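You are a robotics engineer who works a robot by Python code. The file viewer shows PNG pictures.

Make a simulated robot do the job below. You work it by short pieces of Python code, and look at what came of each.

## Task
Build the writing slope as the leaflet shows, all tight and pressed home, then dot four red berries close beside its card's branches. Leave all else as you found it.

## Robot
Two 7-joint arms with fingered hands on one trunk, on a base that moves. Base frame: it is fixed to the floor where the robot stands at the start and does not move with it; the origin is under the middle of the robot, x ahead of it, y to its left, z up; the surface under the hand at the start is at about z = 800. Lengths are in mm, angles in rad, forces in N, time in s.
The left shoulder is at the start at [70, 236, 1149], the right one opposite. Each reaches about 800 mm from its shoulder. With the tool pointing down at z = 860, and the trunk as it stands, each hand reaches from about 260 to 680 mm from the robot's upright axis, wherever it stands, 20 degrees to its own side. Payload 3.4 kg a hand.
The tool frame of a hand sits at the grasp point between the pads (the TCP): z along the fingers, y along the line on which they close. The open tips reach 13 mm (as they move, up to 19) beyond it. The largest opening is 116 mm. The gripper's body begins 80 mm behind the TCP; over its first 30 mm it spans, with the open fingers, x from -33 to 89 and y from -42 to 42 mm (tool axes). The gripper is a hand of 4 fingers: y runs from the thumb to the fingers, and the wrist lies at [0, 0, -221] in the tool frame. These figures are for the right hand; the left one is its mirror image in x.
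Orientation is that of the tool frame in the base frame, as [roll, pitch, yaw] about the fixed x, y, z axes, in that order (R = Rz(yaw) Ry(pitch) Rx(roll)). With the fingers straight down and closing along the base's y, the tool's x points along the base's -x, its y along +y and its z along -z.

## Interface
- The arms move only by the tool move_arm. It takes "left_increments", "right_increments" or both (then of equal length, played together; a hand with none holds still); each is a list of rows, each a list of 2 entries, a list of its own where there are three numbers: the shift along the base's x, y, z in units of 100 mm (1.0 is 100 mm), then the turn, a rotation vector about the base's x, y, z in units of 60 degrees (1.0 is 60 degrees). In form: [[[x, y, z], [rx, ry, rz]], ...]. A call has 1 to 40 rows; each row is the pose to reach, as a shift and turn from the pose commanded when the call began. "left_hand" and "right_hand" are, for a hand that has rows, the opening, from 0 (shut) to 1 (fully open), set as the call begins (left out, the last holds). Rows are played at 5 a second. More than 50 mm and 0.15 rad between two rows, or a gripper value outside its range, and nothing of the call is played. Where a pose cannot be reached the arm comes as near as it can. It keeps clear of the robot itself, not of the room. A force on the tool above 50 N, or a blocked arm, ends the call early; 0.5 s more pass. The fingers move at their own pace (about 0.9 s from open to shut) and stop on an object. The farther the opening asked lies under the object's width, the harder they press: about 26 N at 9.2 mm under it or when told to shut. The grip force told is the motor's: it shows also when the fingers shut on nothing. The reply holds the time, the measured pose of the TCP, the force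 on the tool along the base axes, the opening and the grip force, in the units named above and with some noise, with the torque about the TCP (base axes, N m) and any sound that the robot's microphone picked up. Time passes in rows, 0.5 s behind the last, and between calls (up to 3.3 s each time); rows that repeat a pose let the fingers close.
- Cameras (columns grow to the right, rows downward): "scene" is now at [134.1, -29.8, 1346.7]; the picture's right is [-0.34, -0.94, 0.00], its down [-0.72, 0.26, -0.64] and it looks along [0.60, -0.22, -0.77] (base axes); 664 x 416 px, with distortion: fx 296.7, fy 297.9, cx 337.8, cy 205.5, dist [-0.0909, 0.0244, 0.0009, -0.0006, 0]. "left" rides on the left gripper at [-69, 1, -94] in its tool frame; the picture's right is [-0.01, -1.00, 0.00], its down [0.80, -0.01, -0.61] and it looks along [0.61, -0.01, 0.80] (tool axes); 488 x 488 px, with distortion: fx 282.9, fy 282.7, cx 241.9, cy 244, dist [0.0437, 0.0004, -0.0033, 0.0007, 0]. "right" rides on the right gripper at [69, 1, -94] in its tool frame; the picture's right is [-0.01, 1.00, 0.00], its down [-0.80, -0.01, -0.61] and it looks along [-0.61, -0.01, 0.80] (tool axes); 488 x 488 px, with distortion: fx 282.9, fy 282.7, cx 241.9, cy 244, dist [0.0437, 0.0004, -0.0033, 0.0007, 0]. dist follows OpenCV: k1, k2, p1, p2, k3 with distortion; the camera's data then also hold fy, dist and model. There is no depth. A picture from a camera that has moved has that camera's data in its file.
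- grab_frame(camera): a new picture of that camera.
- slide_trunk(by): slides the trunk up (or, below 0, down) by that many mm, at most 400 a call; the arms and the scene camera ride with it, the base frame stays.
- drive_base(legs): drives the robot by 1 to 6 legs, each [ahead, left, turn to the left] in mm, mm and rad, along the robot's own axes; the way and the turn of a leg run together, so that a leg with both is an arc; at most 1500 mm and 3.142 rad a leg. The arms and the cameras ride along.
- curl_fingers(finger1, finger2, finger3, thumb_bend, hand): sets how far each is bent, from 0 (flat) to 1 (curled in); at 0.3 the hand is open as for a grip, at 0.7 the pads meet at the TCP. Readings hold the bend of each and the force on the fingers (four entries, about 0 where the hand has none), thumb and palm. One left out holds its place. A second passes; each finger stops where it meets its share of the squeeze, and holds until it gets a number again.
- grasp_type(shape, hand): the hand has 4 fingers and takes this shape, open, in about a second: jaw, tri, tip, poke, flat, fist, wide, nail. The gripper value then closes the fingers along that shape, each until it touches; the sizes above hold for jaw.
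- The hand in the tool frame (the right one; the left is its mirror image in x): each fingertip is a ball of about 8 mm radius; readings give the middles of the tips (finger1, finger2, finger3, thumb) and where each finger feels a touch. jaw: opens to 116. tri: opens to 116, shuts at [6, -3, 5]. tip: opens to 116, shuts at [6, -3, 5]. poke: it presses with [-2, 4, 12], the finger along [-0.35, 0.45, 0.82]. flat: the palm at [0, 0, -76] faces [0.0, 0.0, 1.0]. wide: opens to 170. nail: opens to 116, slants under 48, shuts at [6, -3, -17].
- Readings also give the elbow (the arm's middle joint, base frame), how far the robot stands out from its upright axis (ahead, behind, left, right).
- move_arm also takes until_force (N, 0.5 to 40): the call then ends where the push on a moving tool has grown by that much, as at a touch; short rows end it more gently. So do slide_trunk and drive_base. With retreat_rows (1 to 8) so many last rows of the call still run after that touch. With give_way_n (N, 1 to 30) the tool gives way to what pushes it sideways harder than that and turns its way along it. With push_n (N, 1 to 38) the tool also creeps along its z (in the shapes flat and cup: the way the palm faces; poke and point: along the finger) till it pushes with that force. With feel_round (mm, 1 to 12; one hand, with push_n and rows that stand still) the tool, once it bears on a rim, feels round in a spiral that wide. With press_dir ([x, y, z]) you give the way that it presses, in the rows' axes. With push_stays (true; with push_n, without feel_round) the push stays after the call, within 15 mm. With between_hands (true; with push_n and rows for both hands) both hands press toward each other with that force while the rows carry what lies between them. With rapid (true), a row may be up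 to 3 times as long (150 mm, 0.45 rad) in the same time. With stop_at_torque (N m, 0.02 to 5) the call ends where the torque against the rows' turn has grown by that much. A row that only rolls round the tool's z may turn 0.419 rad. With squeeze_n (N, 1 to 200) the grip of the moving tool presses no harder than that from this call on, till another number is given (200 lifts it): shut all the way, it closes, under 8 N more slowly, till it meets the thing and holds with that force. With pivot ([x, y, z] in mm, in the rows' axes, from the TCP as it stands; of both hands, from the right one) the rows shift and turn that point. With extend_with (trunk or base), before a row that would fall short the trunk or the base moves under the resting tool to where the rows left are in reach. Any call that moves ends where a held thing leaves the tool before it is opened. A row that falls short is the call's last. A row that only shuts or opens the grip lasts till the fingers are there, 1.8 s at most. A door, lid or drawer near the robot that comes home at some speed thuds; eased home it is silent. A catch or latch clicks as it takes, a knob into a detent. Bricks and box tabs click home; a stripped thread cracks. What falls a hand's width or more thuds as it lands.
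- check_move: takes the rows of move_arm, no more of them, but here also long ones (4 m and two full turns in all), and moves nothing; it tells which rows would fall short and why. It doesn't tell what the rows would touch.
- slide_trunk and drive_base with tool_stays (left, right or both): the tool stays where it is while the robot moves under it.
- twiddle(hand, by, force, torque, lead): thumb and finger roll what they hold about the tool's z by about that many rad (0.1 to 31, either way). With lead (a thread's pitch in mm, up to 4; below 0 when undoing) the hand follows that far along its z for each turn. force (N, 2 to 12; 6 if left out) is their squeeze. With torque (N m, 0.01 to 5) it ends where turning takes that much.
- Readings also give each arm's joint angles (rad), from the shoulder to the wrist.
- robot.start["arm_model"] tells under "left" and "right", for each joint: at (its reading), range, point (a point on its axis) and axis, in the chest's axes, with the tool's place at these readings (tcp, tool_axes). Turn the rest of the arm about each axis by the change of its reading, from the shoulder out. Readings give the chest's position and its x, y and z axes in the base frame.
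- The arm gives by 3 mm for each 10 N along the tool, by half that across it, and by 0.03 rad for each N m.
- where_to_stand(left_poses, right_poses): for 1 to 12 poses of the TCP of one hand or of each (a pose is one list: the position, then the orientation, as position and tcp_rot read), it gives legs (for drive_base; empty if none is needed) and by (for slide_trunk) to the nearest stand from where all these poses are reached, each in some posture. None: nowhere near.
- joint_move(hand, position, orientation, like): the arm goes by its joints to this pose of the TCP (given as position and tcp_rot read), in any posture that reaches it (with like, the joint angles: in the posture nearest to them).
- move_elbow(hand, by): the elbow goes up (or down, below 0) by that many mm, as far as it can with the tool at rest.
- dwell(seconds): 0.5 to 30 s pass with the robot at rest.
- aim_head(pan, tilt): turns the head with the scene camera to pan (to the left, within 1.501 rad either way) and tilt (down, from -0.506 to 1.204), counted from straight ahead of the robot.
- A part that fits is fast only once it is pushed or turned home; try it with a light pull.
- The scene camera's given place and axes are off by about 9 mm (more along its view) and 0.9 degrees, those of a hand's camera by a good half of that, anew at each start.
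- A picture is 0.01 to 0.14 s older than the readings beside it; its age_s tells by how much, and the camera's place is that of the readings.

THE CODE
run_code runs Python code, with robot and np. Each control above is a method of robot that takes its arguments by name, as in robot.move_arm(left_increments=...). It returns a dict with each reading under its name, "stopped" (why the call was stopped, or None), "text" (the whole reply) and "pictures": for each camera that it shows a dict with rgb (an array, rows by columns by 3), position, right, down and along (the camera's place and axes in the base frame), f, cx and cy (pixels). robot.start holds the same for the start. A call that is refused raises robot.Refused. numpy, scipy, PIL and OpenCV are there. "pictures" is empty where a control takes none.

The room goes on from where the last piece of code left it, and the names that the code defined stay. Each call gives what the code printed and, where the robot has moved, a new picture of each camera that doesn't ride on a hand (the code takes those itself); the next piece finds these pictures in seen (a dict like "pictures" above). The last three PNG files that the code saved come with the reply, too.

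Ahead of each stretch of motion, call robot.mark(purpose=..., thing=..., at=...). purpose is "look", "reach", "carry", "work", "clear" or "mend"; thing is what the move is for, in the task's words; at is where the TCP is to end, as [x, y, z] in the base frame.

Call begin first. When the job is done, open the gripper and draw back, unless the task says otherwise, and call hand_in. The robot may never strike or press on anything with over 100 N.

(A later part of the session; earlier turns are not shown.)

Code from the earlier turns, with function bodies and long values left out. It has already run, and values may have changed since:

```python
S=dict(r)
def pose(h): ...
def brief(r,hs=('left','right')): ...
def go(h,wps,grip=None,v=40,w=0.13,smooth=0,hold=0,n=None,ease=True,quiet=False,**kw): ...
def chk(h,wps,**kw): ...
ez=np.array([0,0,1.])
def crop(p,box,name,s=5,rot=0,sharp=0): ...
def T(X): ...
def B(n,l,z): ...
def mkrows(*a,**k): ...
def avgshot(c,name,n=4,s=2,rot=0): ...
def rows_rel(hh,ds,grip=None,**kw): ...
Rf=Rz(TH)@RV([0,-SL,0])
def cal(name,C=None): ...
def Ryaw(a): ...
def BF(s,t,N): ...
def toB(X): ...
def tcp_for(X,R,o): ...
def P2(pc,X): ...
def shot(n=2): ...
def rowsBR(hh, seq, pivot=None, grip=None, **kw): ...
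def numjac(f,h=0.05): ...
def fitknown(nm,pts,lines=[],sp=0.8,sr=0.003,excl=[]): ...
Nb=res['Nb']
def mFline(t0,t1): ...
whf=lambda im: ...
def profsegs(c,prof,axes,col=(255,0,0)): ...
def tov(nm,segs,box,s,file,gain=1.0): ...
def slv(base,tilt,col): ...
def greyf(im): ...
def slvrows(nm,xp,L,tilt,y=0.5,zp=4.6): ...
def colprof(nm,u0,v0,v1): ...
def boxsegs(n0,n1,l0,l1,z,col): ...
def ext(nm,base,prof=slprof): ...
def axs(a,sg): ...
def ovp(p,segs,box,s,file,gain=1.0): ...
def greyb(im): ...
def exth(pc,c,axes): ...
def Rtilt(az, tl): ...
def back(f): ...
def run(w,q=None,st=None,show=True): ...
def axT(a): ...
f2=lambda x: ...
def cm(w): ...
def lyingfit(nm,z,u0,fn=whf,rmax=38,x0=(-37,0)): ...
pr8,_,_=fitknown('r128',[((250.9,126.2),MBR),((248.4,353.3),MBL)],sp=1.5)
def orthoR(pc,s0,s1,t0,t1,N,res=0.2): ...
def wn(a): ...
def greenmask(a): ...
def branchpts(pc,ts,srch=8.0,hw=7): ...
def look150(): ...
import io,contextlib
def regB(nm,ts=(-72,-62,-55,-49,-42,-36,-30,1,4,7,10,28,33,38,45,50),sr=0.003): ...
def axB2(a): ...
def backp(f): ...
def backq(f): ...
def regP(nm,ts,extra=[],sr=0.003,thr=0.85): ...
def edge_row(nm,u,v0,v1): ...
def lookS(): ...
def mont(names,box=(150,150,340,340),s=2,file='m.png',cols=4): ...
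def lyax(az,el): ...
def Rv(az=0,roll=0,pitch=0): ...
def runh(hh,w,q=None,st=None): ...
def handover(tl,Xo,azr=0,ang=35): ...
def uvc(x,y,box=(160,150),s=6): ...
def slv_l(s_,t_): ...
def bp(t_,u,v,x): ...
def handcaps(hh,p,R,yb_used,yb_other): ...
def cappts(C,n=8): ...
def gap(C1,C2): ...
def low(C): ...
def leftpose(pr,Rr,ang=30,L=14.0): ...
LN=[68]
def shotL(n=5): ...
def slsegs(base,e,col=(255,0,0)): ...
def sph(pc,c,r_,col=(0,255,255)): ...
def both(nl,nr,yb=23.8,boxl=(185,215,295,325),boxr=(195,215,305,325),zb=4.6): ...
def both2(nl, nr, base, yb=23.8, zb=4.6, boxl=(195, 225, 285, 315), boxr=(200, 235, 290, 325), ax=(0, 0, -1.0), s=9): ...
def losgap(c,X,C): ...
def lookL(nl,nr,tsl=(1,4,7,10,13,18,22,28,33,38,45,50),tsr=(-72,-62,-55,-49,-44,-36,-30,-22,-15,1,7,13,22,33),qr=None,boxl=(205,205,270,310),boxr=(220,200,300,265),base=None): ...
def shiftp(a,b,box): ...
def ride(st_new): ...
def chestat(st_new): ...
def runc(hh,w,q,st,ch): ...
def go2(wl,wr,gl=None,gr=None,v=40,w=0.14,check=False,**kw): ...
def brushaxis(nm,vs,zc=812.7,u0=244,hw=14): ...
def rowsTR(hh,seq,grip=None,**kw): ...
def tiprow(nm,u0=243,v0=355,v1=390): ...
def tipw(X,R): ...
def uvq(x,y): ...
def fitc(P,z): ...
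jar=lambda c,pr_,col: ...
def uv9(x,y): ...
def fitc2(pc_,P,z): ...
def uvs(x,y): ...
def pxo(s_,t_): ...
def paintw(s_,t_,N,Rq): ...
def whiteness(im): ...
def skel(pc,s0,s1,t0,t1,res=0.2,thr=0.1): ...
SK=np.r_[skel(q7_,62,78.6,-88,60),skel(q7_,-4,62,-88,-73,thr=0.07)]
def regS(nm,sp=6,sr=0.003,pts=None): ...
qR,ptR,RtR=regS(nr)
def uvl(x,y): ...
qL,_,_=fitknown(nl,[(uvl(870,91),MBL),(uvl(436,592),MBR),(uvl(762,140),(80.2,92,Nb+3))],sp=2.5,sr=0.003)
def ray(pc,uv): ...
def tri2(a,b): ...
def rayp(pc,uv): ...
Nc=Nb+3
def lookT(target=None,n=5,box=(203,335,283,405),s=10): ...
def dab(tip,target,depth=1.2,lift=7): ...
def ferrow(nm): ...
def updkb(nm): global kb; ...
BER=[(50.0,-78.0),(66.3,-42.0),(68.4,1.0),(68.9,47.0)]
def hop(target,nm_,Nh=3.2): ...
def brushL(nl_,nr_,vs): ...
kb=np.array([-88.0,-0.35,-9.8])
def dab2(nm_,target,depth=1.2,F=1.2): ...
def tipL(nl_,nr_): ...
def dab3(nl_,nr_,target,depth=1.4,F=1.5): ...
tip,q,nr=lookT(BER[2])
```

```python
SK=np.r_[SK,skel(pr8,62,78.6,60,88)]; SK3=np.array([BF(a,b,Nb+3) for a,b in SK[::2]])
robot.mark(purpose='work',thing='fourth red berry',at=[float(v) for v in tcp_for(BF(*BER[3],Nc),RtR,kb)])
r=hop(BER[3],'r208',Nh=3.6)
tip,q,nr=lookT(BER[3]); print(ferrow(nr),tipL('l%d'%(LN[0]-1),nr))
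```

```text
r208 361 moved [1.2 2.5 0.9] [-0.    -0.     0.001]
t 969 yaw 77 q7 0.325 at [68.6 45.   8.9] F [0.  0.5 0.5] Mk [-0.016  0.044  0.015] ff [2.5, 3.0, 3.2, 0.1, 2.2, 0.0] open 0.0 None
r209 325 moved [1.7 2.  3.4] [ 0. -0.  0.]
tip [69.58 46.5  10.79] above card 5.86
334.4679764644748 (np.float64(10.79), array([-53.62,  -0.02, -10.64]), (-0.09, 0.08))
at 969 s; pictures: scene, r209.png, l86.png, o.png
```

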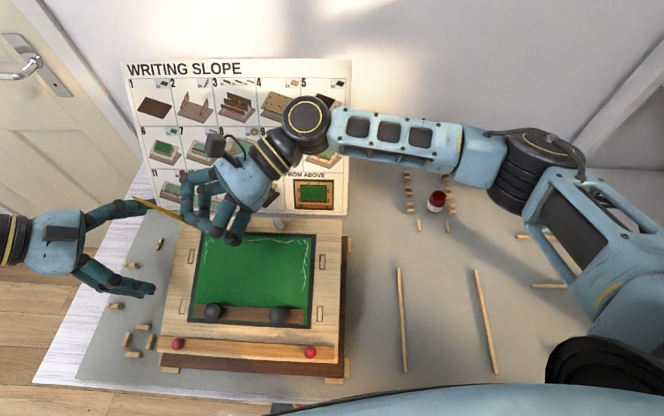

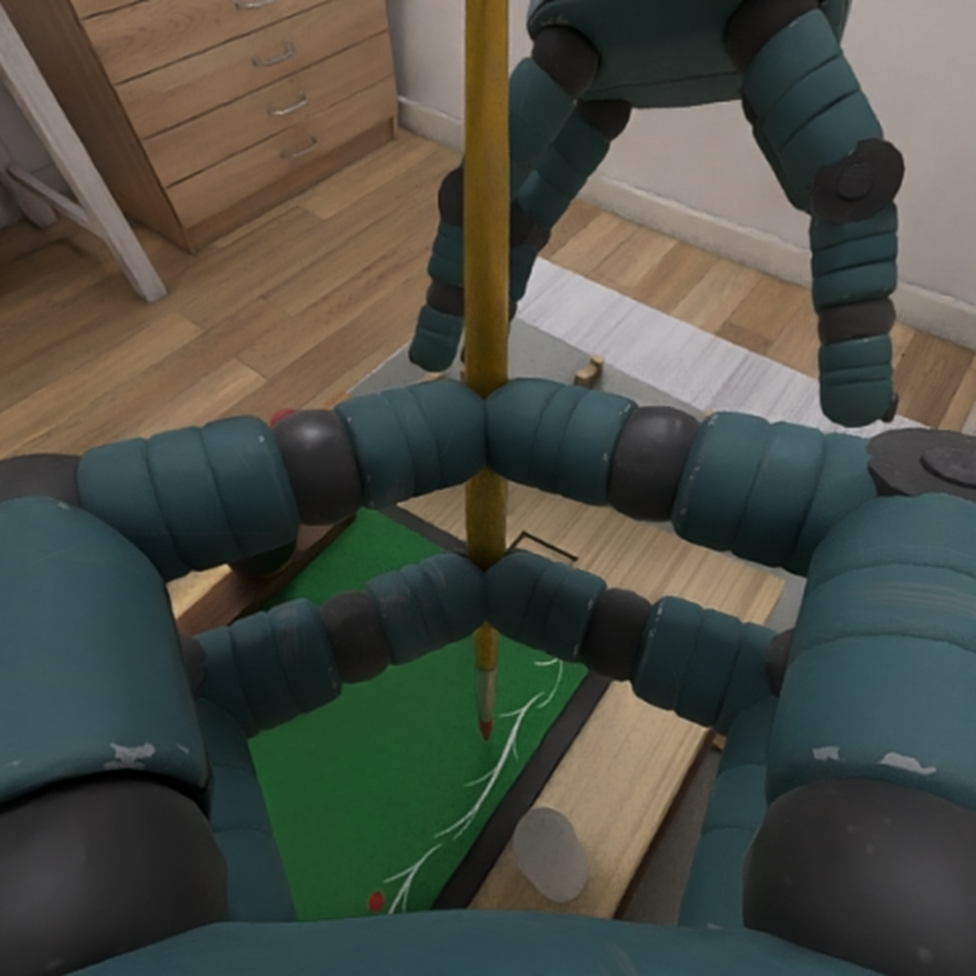

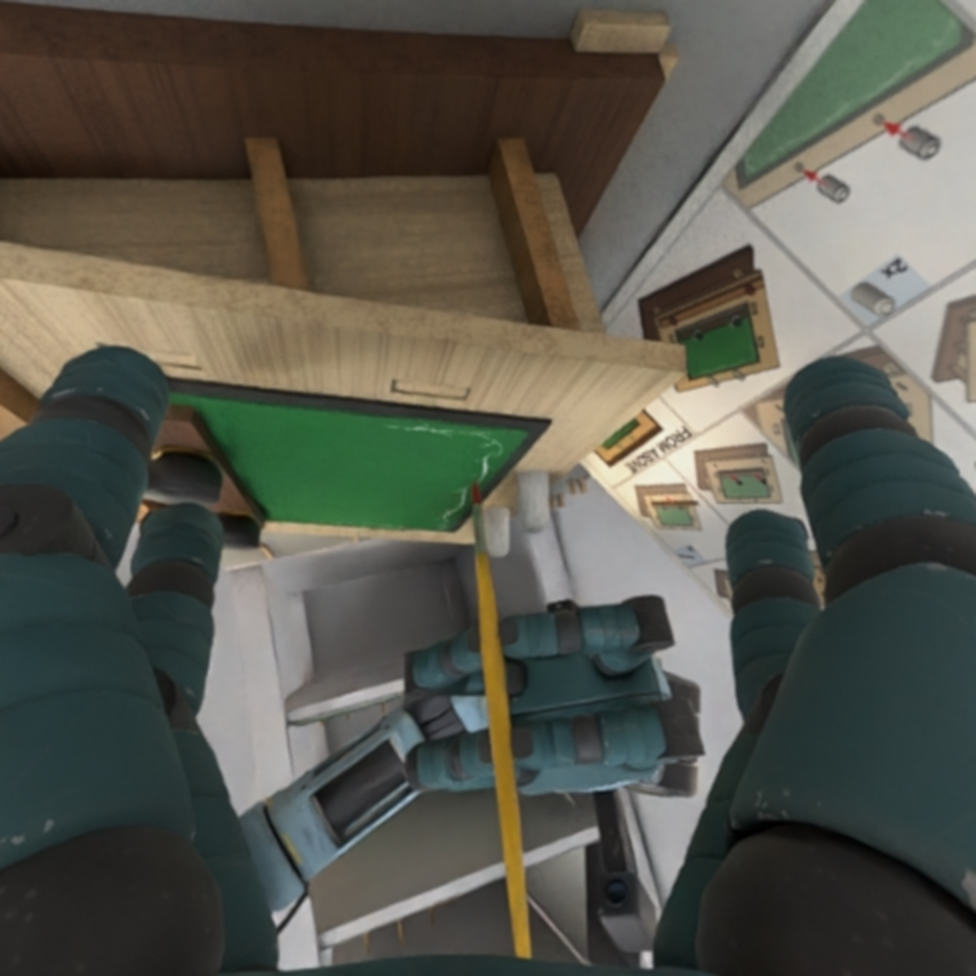

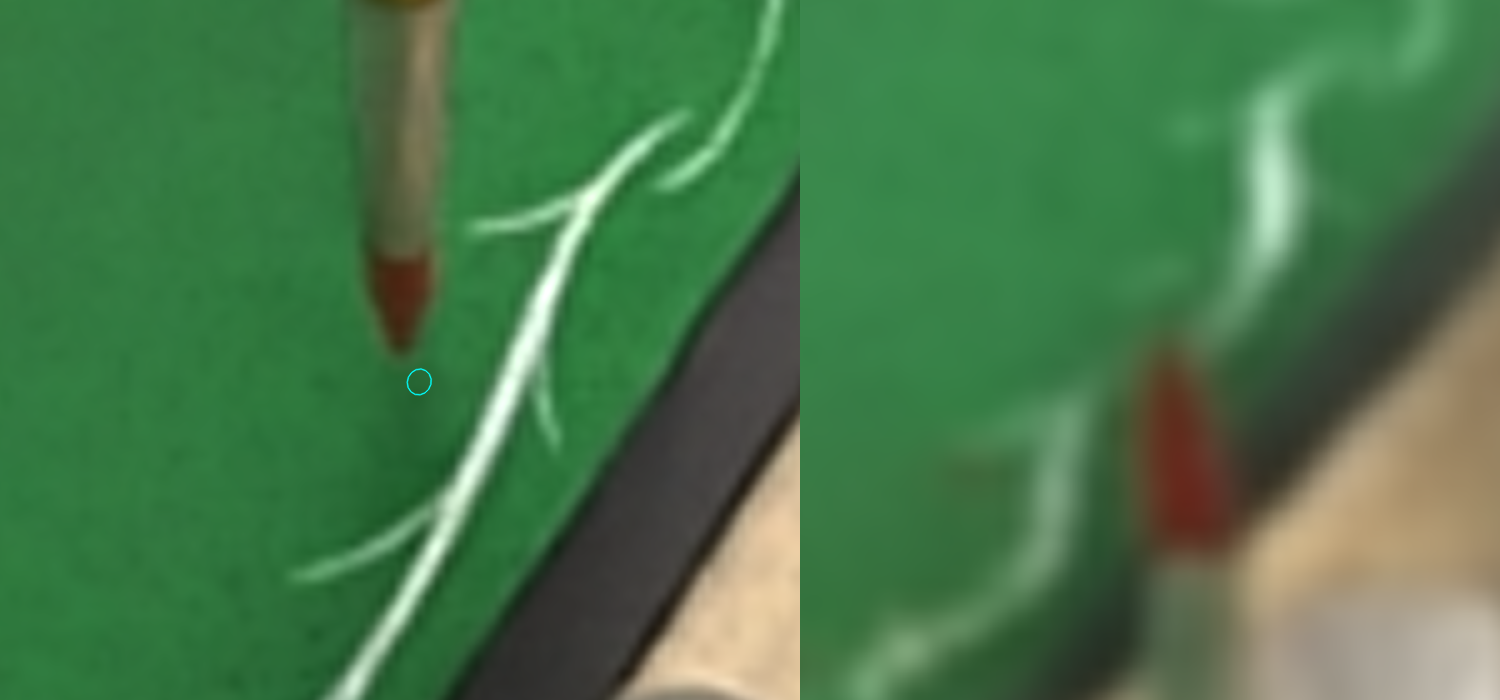

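```python
BER[3]=(69.1,47.0)
r=dab3('l86','r209',BER[3],depth=1.4)
tip,q,nr=lookT(BER[3]); print(ferrow(nr))
```

```text
r209 325 moved [1.7 2.  3.4] [ 0. -0.  0.]
tip [69.44 46.78  9.88] start height 4.95
t 972 yaw 77 q7 0.318 at [70.2 46.2  4.7] F [ 0.2 -0.5 -0.1] Mk [ 0.058 -0.    -0.032] ff [0.0, 3.1, 3.1, 0.0, 0.0, 0.0] open 0.0 None
r210 322 moved [0.8 3.6 1.8] [ 0. -0. -0.]
tip [69.96 47.41  6.66] above card 1.73
337.27826469271616
at 972 s; pictures: scene, r210.png, l87.png, o.png
```

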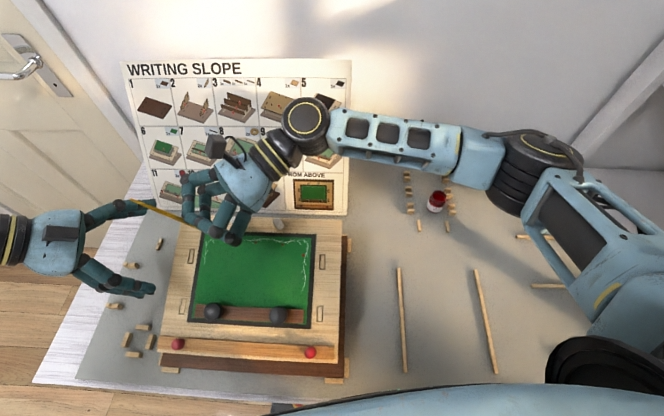

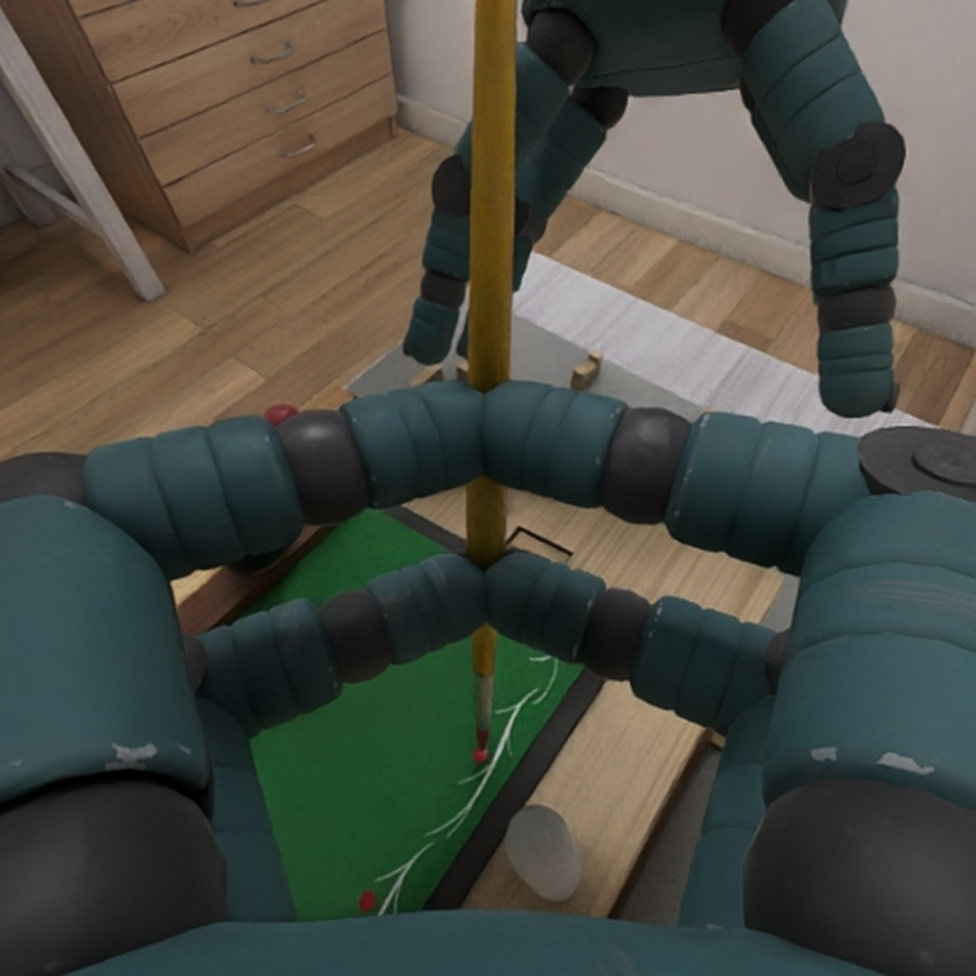

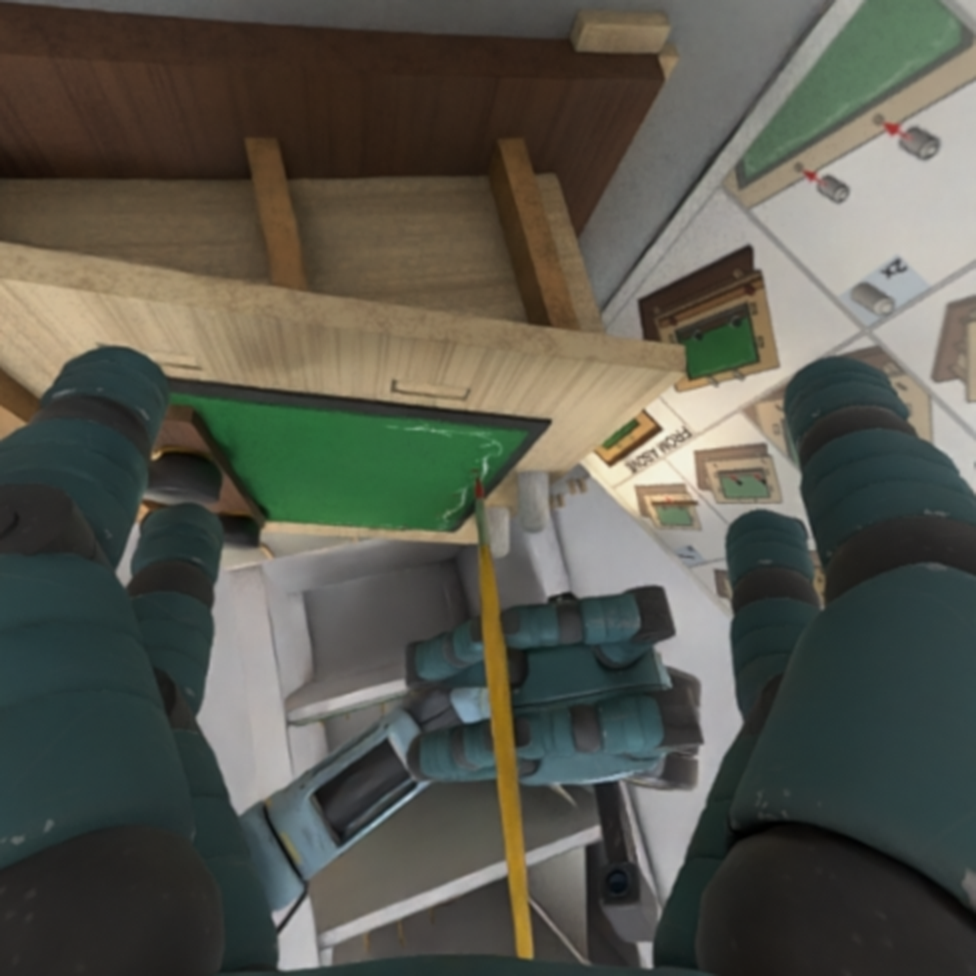

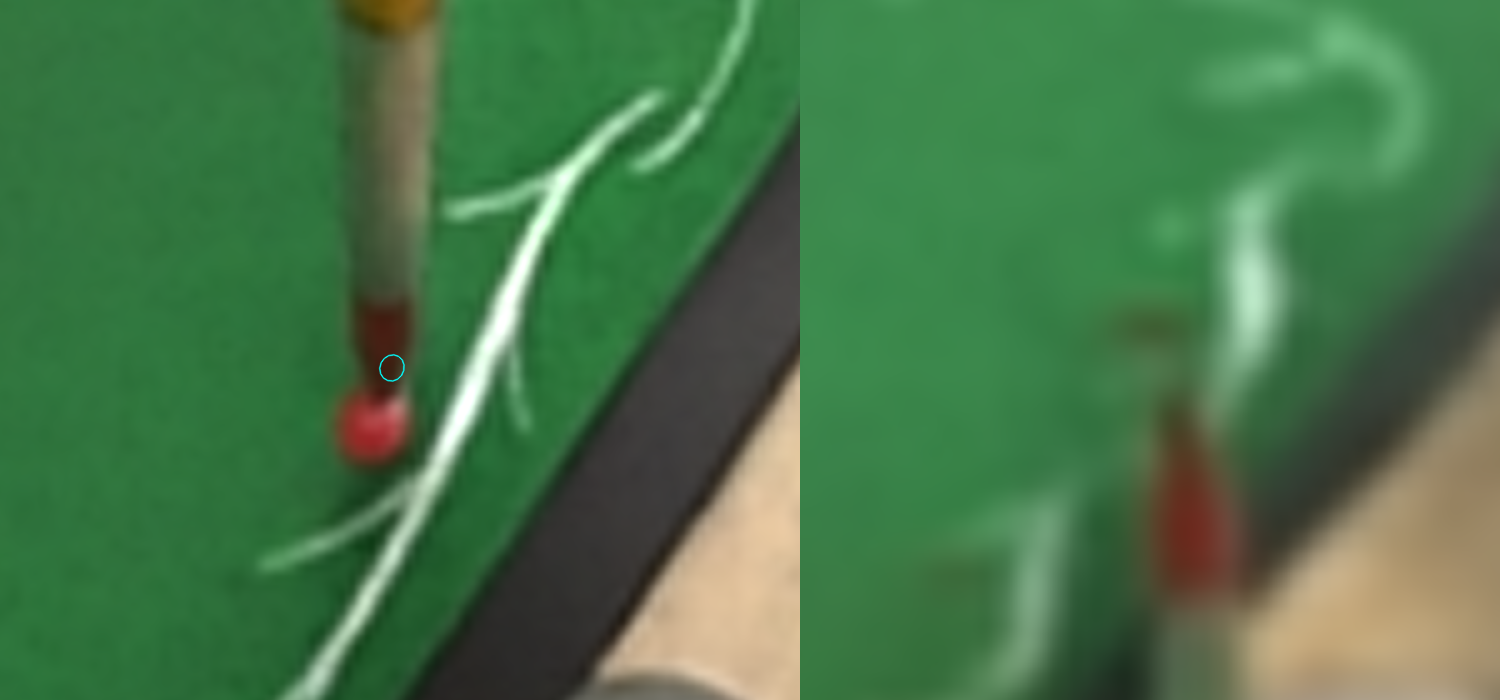

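```python
import inspect
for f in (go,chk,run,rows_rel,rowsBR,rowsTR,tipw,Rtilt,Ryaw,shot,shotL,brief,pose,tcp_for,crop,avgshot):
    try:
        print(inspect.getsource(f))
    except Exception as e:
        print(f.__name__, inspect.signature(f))
print(kb)
p=shot('r211')
print(pose('right'))
```

```text
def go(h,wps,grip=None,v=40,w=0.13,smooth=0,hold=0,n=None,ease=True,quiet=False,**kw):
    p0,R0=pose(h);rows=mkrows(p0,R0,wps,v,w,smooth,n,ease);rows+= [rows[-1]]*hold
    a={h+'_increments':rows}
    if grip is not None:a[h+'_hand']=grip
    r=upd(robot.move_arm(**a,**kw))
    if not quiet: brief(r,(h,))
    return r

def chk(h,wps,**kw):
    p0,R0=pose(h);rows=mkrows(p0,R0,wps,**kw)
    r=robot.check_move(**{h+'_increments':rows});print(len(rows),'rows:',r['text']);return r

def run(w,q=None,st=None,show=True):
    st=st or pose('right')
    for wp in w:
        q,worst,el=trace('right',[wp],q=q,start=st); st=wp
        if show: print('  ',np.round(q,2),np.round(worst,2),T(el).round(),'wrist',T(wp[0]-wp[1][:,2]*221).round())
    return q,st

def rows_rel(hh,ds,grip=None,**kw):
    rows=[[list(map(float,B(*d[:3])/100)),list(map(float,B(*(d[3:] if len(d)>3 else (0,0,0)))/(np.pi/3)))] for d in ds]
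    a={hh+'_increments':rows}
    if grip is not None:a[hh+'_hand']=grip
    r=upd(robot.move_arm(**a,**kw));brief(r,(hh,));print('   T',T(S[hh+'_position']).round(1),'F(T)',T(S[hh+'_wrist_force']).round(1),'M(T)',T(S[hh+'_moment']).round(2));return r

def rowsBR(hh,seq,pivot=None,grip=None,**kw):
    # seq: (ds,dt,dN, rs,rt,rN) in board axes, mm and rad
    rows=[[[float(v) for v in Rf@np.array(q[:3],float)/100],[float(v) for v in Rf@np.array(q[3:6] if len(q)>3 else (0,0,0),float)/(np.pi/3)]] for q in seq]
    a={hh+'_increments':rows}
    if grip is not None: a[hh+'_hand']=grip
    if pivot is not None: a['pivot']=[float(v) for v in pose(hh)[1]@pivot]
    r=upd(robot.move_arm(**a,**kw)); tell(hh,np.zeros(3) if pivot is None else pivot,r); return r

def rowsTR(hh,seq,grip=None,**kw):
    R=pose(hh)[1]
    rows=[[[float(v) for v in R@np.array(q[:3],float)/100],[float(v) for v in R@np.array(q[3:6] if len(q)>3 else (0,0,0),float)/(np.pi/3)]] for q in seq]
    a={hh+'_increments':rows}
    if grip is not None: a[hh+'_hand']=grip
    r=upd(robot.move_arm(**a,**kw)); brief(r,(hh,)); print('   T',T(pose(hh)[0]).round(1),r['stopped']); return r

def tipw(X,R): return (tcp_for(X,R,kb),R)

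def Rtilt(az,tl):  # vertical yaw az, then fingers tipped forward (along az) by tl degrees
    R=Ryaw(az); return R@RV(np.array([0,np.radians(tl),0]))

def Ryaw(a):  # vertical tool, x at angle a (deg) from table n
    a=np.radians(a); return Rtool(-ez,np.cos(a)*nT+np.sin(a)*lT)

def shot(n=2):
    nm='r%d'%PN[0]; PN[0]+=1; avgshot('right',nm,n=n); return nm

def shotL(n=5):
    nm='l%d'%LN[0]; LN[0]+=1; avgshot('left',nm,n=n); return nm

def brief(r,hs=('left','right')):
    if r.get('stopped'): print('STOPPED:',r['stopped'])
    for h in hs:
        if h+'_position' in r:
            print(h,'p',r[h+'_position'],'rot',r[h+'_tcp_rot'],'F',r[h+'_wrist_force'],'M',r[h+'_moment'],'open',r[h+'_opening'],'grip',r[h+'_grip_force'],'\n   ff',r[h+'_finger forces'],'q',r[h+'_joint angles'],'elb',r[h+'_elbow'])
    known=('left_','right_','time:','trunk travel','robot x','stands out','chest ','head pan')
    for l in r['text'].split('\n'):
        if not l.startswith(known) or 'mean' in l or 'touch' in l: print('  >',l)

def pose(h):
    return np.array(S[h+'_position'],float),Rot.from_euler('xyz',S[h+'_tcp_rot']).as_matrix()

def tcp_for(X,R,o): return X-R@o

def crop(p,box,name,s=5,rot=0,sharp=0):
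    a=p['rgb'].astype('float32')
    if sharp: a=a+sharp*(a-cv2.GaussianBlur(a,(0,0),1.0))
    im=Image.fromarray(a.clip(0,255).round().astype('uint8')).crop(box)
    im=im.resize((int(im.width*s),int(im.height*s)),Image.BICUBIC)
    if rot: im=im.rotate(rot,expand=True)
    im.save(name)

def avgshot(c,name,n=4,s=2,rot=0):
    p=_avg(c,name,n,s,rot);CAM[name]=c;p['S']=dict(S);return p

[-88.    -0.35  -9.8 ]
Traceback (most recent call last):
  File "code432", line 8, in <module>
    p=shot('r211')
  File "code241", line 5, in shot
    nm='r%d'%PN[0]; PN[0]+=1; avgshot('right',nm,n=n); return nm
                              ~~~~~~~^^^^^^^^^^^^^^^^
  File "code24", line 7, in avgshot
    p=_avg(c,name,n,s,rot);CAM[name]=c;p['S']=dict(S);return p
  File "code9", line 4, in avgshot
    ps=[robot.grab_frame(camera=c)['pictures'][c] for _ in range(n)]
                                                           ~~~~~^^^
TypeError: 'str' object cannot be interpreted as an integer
at 972 s; pictures: none, as the robot has not moved
```

```python
nm=shotL(3)
avgshot('scene','s79',n=3)
nr=shot(3)
print(nm,nr,T(pose('right')[0]).round(1),toB(pose('right')[0]).round(1))
R=pose('right')[1]
print('tool axes in T', T(R[:,0]).round(2),T(R[:,1]).round(2),T(R[:,2]).round(2))
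print('N in tool', (R.T@Nc).round(2), 'up in tool',(R.T@ez).round(2))
print(S['right_finger forces'],S['right_opening'],{k:v for k,v in S.items() if k.startswith('right_') and 'tip' in k})
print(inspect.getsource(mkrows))
```

```text
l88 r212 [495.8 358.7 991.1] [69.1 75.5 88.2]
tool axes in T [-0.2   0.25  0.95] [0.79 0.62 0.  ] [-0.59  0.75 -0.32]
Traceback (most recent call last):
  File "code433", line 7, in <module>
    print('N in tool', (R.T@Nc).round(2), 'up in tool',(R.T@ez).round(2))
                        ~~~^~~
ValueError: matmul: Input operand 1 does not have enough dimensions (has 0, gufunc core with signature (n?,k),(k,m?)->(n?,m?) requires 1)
at 972 s; pictures: l88.png, s79.png, r212.png
```

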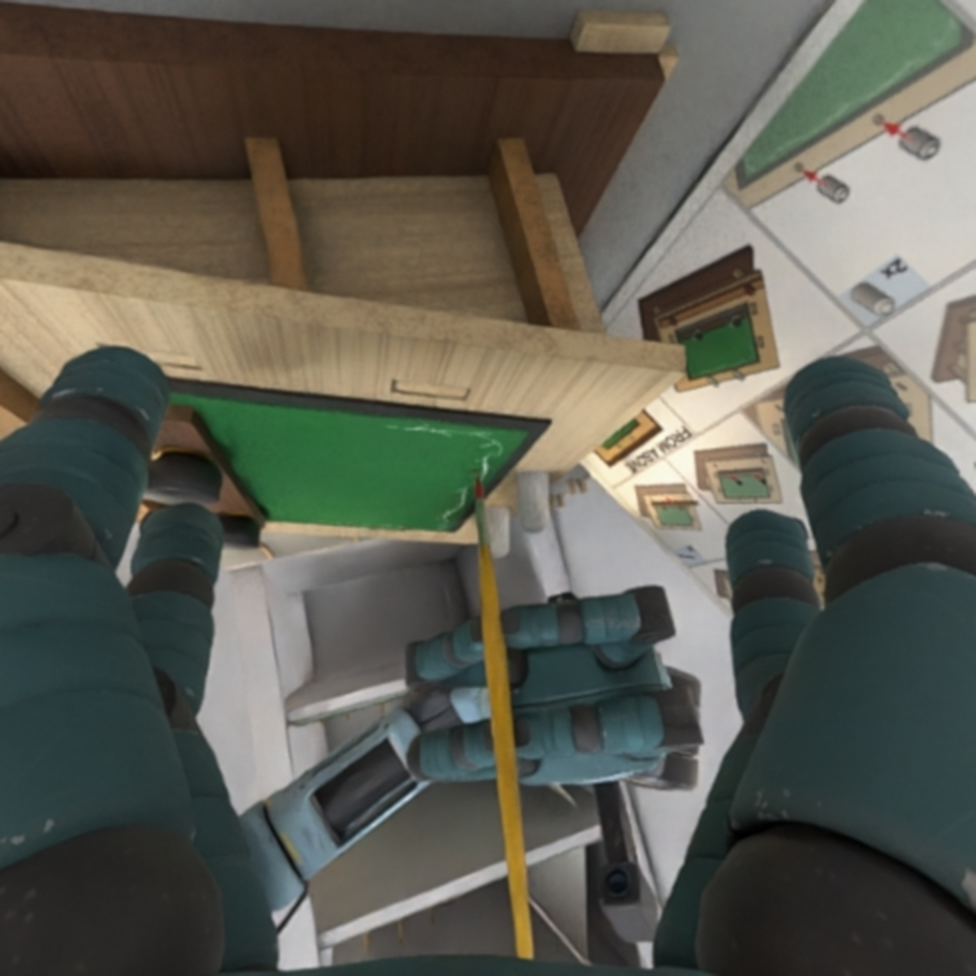

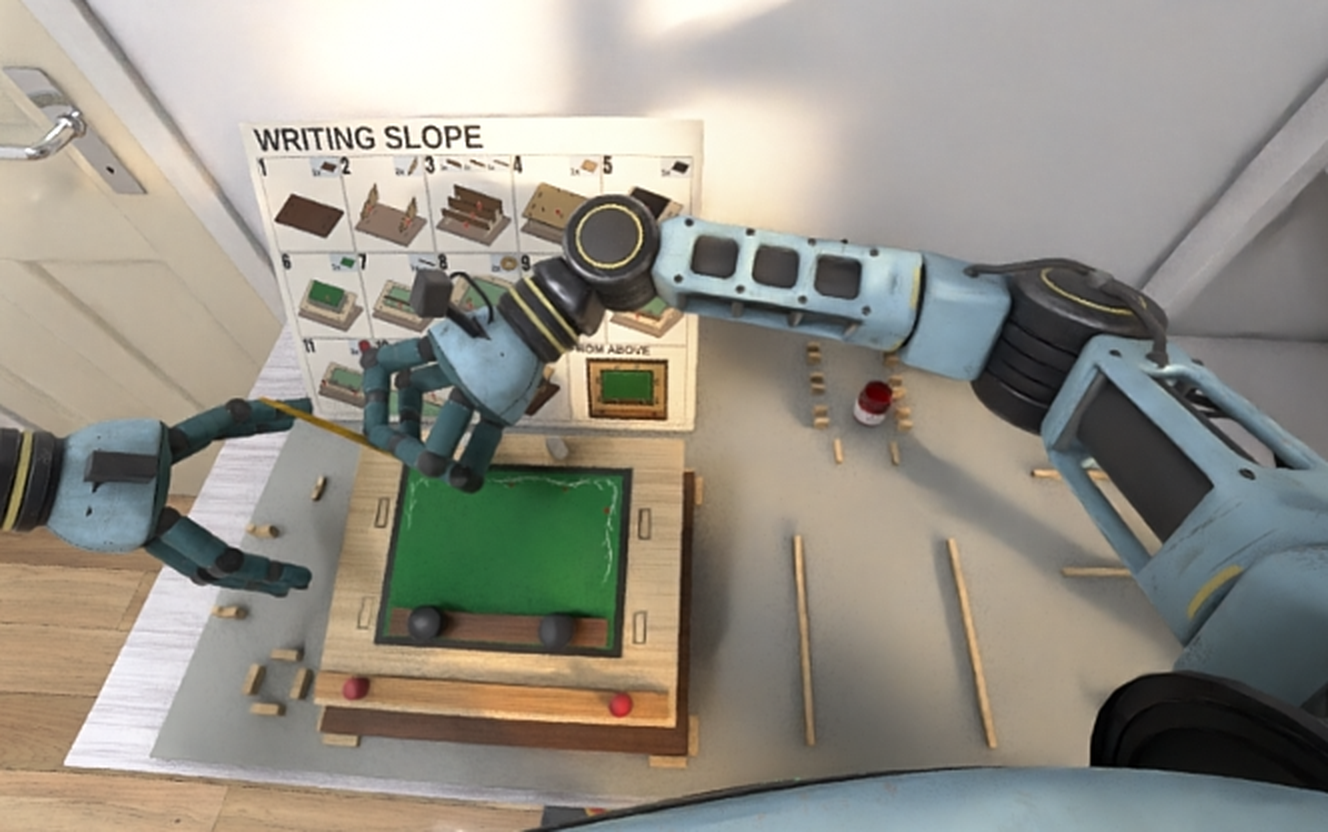

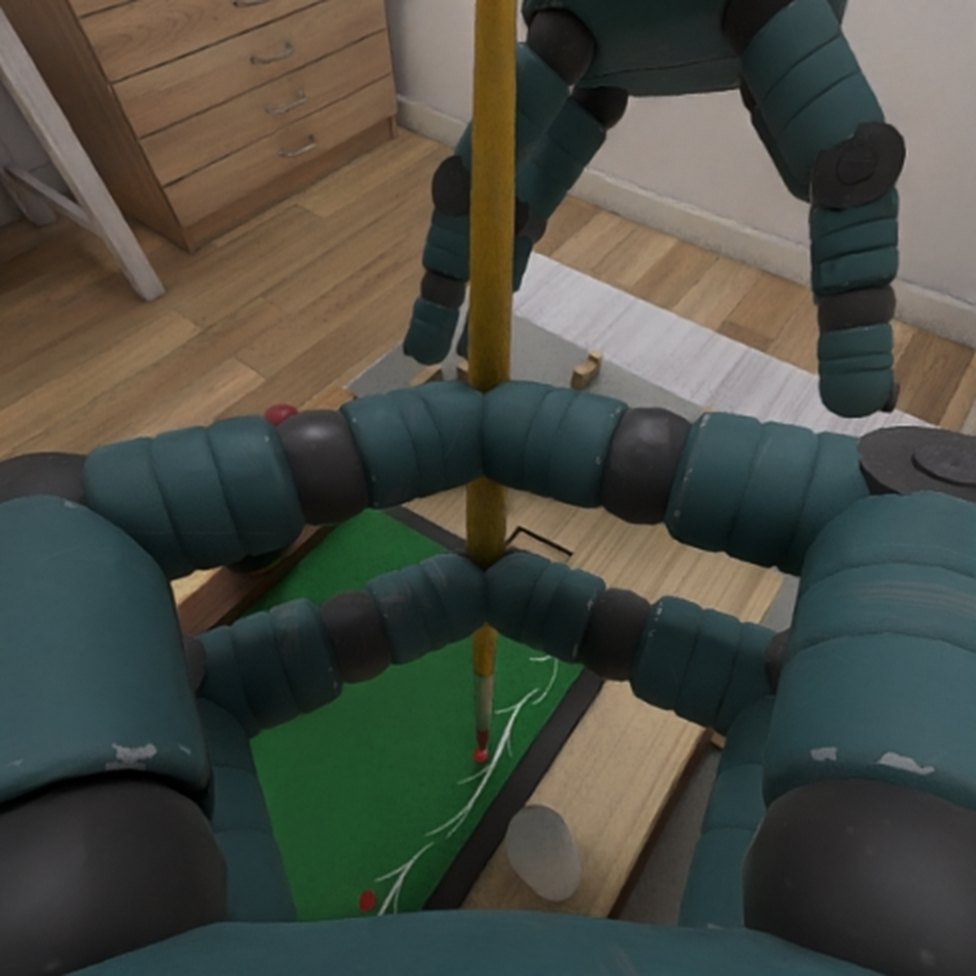

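```python
p,R=pose('right')
print('N in tool',(R.T@Rf[:,2]).round(2))
d=Rf@np.array([0,0,38.])
robot.mark(purpose="carry",thing="brush, off the card and back to its place",at=[float(v) for v in p+d])
r=rowsBR('right',[(0,0,2),(0,0,5),(0,0,10),(0,0,16),(0,0,23),(0,0,30),(0,0,35),(0,0,38)])
print(S['right_finger forces'])
nr=shot(3); nm=shotL(3)
```

```text
N in tool [ 0.97 -0.2  -0.15]
t 974 yaw 77 q7 0.419 at [ 68.8  77.1 125. ] F [ 0.1 -0.4  0.8] Mk [-0.005 -0.01  -0.009] ff [0.0, 3.1, 3.1, 0.0, 0.0, 0.1] open 0.0 None
[0.0, 3.1, 3.1, 0.0, 0.0, 0.1]
at 974 s; pictures: scene, r213.png, l89.png
```

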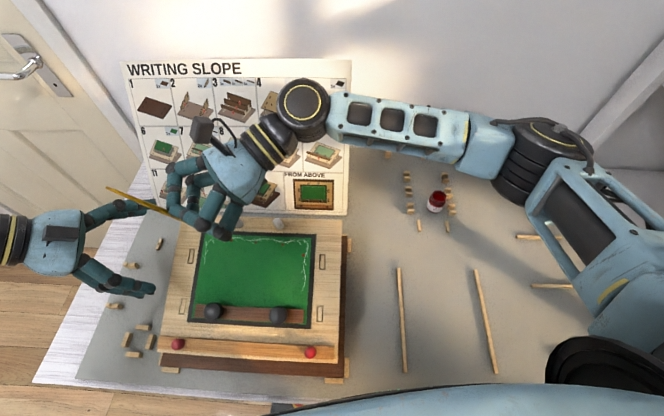

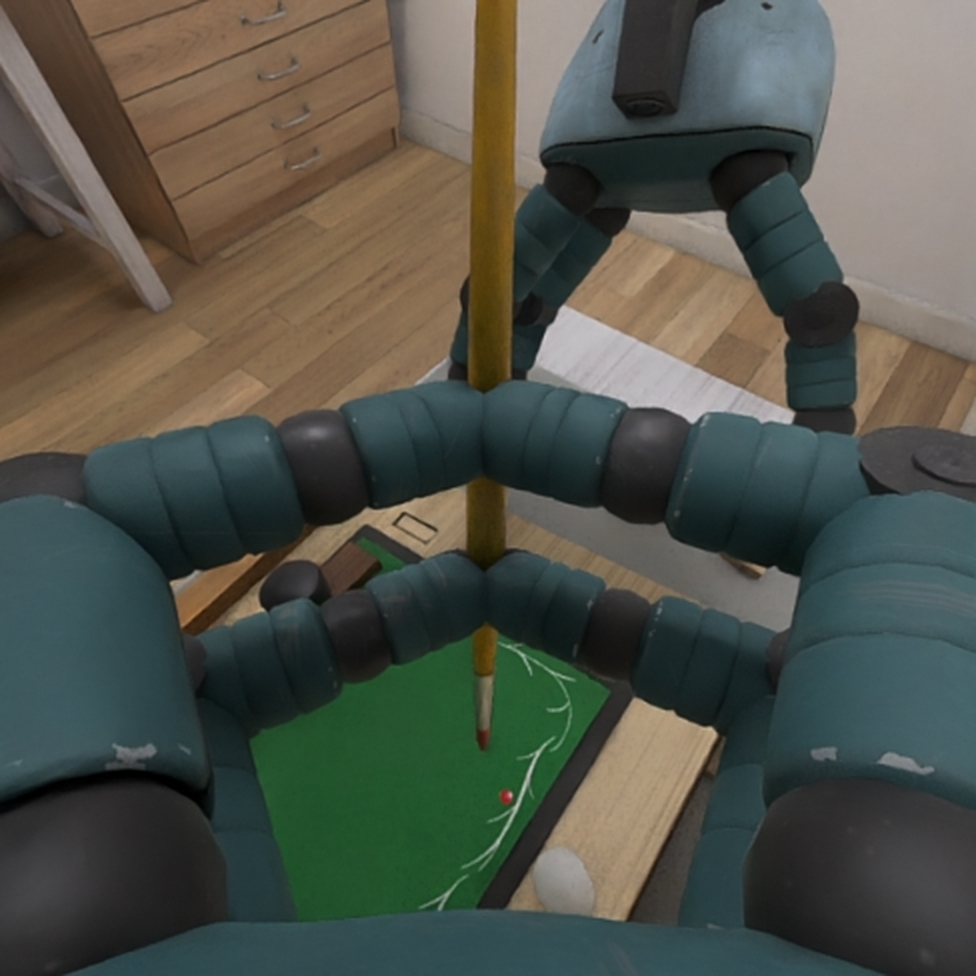

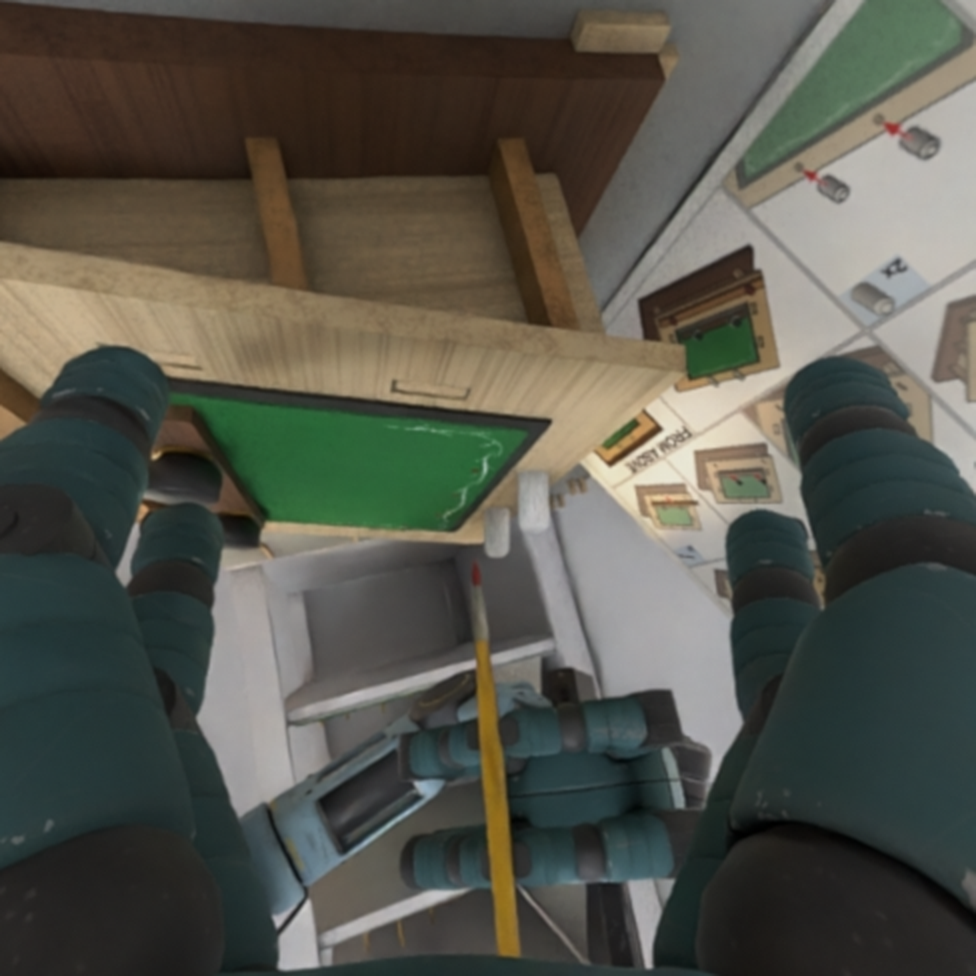

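```python
p,R=pose('right')
tip=p+R@kb
print('tip T',T(tip).round(1),'B',toB(tip).round(1))
wps=[tipw(B(575,100,968),Rtilt(118,72)),tipw(B(650,-25,925),Rtilt(104,73)),tipw(B(700,-125,880),Rtilt(102,63))]
for a in np.linspace(0,1,6):
    X=tip*(1-a)+B(575,100,968)*a
    print(toB(X).round(0))
c=chk('right',wps,v=22,w=0.06,smooth=1)
if 'every row' in c['text']:
    robot.mark(purpose="carry",thing="brush, back to its place",at=[float(v) for v in wps[-1][0]])
    r=go('right',wps,v=22,w=0.06,smooth=1)
    nr=shot(3)
```

```text
tip T [508.7 330.9 946.1] B [69.9 47.7 41.4]
[70. 48. 41.]
[84.  2. 42.]
[ 98. -45.  43.]
[112. -91.  44.]
[ 126. -137.   45.]
[ 140. -183.   45.]
25 rows: every row is in reach
right fingertips at the last pose, as now bent (base frame): [[697.0, 72.0, 980.0], [705.0, 58.0, 946.0], [693.0, 52.0, 946.0], [688.0, 68.0, 980.0]]
right p [691.0, 76.7, 955.3] rot [-3.141, -1.102, 2.006] F [-0.3, 0.3, 0.0] M [-0.01, -0.03, 0.01] open 0.0 grip 6.2 
   ff [0.1, 3.2, 3.1, 0.0, 0.0, 0.1] q [1.019, 1.271, -1.176, 1.375, 2.56, -1.436, -0.115] elb [493.8, -220.7, 1106.1]
  > right_touch: [-, [-14.2, 4.0, -9.6], [-13.8, -3.1, -9.9], -]
  > right joints allow a turn about the tool's z of: [3.142, -2.967]
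at 980 s; pictures: scene, r214.png
```

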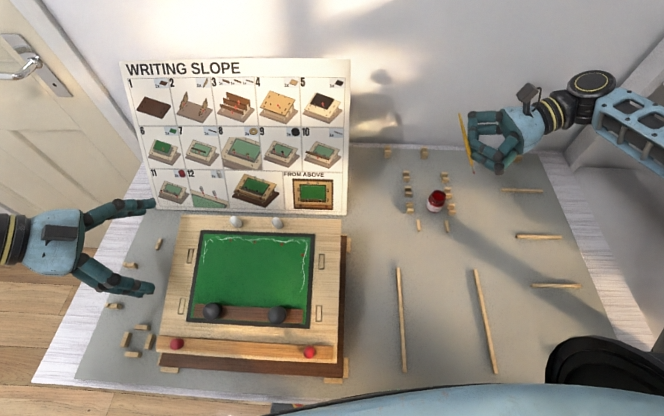

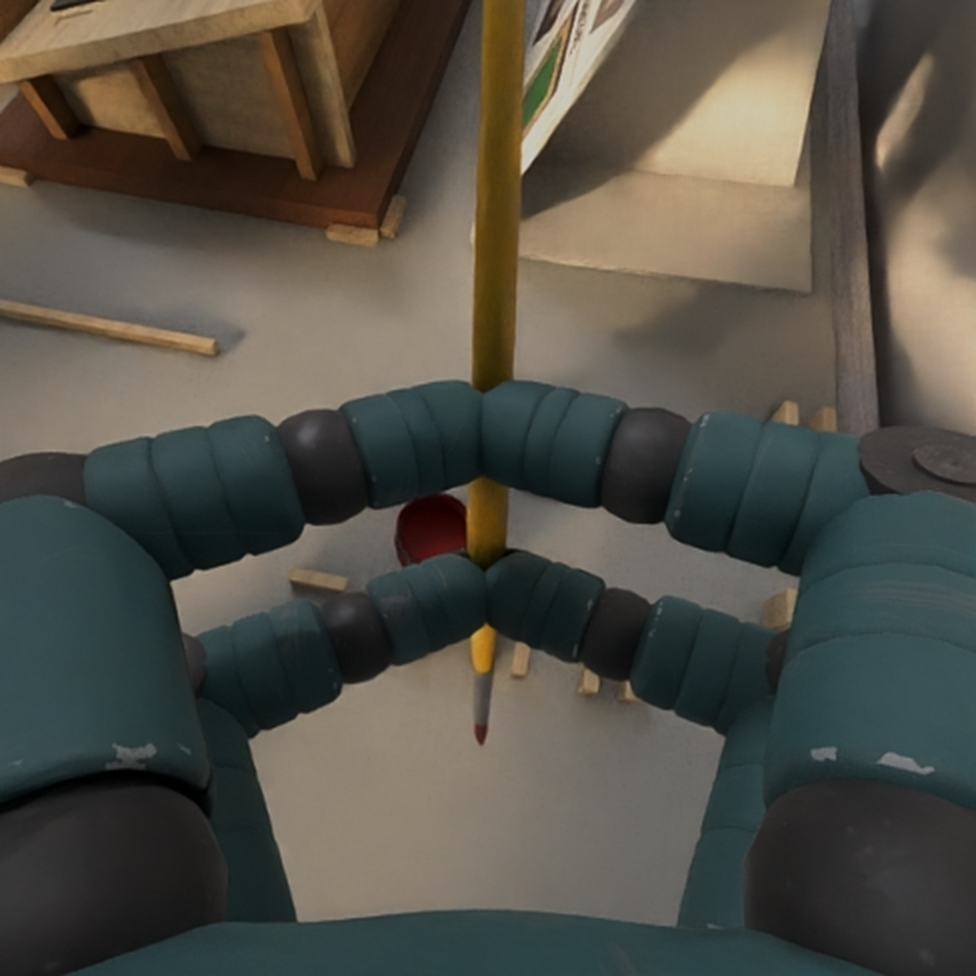

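```python
wps=[tipw(B(745,-225,848),Rtilt(105,48)),tipw(B(775,-305,840),Rtilt(93,16)),(B(785.5,-246,828),Rtilt(90,2))]
for w_ in wps: print(T(w_[0]).round(1))
c=chk('right',wps,v=20,w=0.06,smooth=1)
if 'every row' in c['text']:
    robot.mark(purpose="carry",thing="brush, back to its place",at=[float(v) for v in wps[-1][0]])
    r=go('right',wps,v=20,w=0.06,smooth=1)
    print(T(pose('right')[0]).round(1))
    nr=shot(3)
    avgshot('scene','s80',n=3)
```

```text
[ 728.2 -161.   906.8]
[ 770.8 -217.8  854.8]
[ 785.5 -246.   828. ]
21 rows: every row is in reach
right fingertips at the last pose, as now bent (base frame): [[820.0, -44.0, 847.0], [829.0, -81.0, 845.0], [816.0, -84.0, 846.0], [810.0, -46.0, 847.0]]
right p [819.7, -62.7, 826.2] rot [3.14, -0.038, 1.797] F [-0.1, 0.0, 0.3] M [0.05, 0.03, 0.01] open 0.0 grip 5.7 
   ff [0.0, 0.0, 0.0, 0.0, 0.1, 0.1] q [1.248, 1.047, -1.419, 1.061, 1.529, -1.37, 0.197] elb [537.0, -169.6, 1109.8]
  > right joints allow a turn about the tool's z of: [2.793, -3.142]
[ 784.8 -244.8  826.2]
at 985 s; pictures: scene, r215.png, s80.png
```

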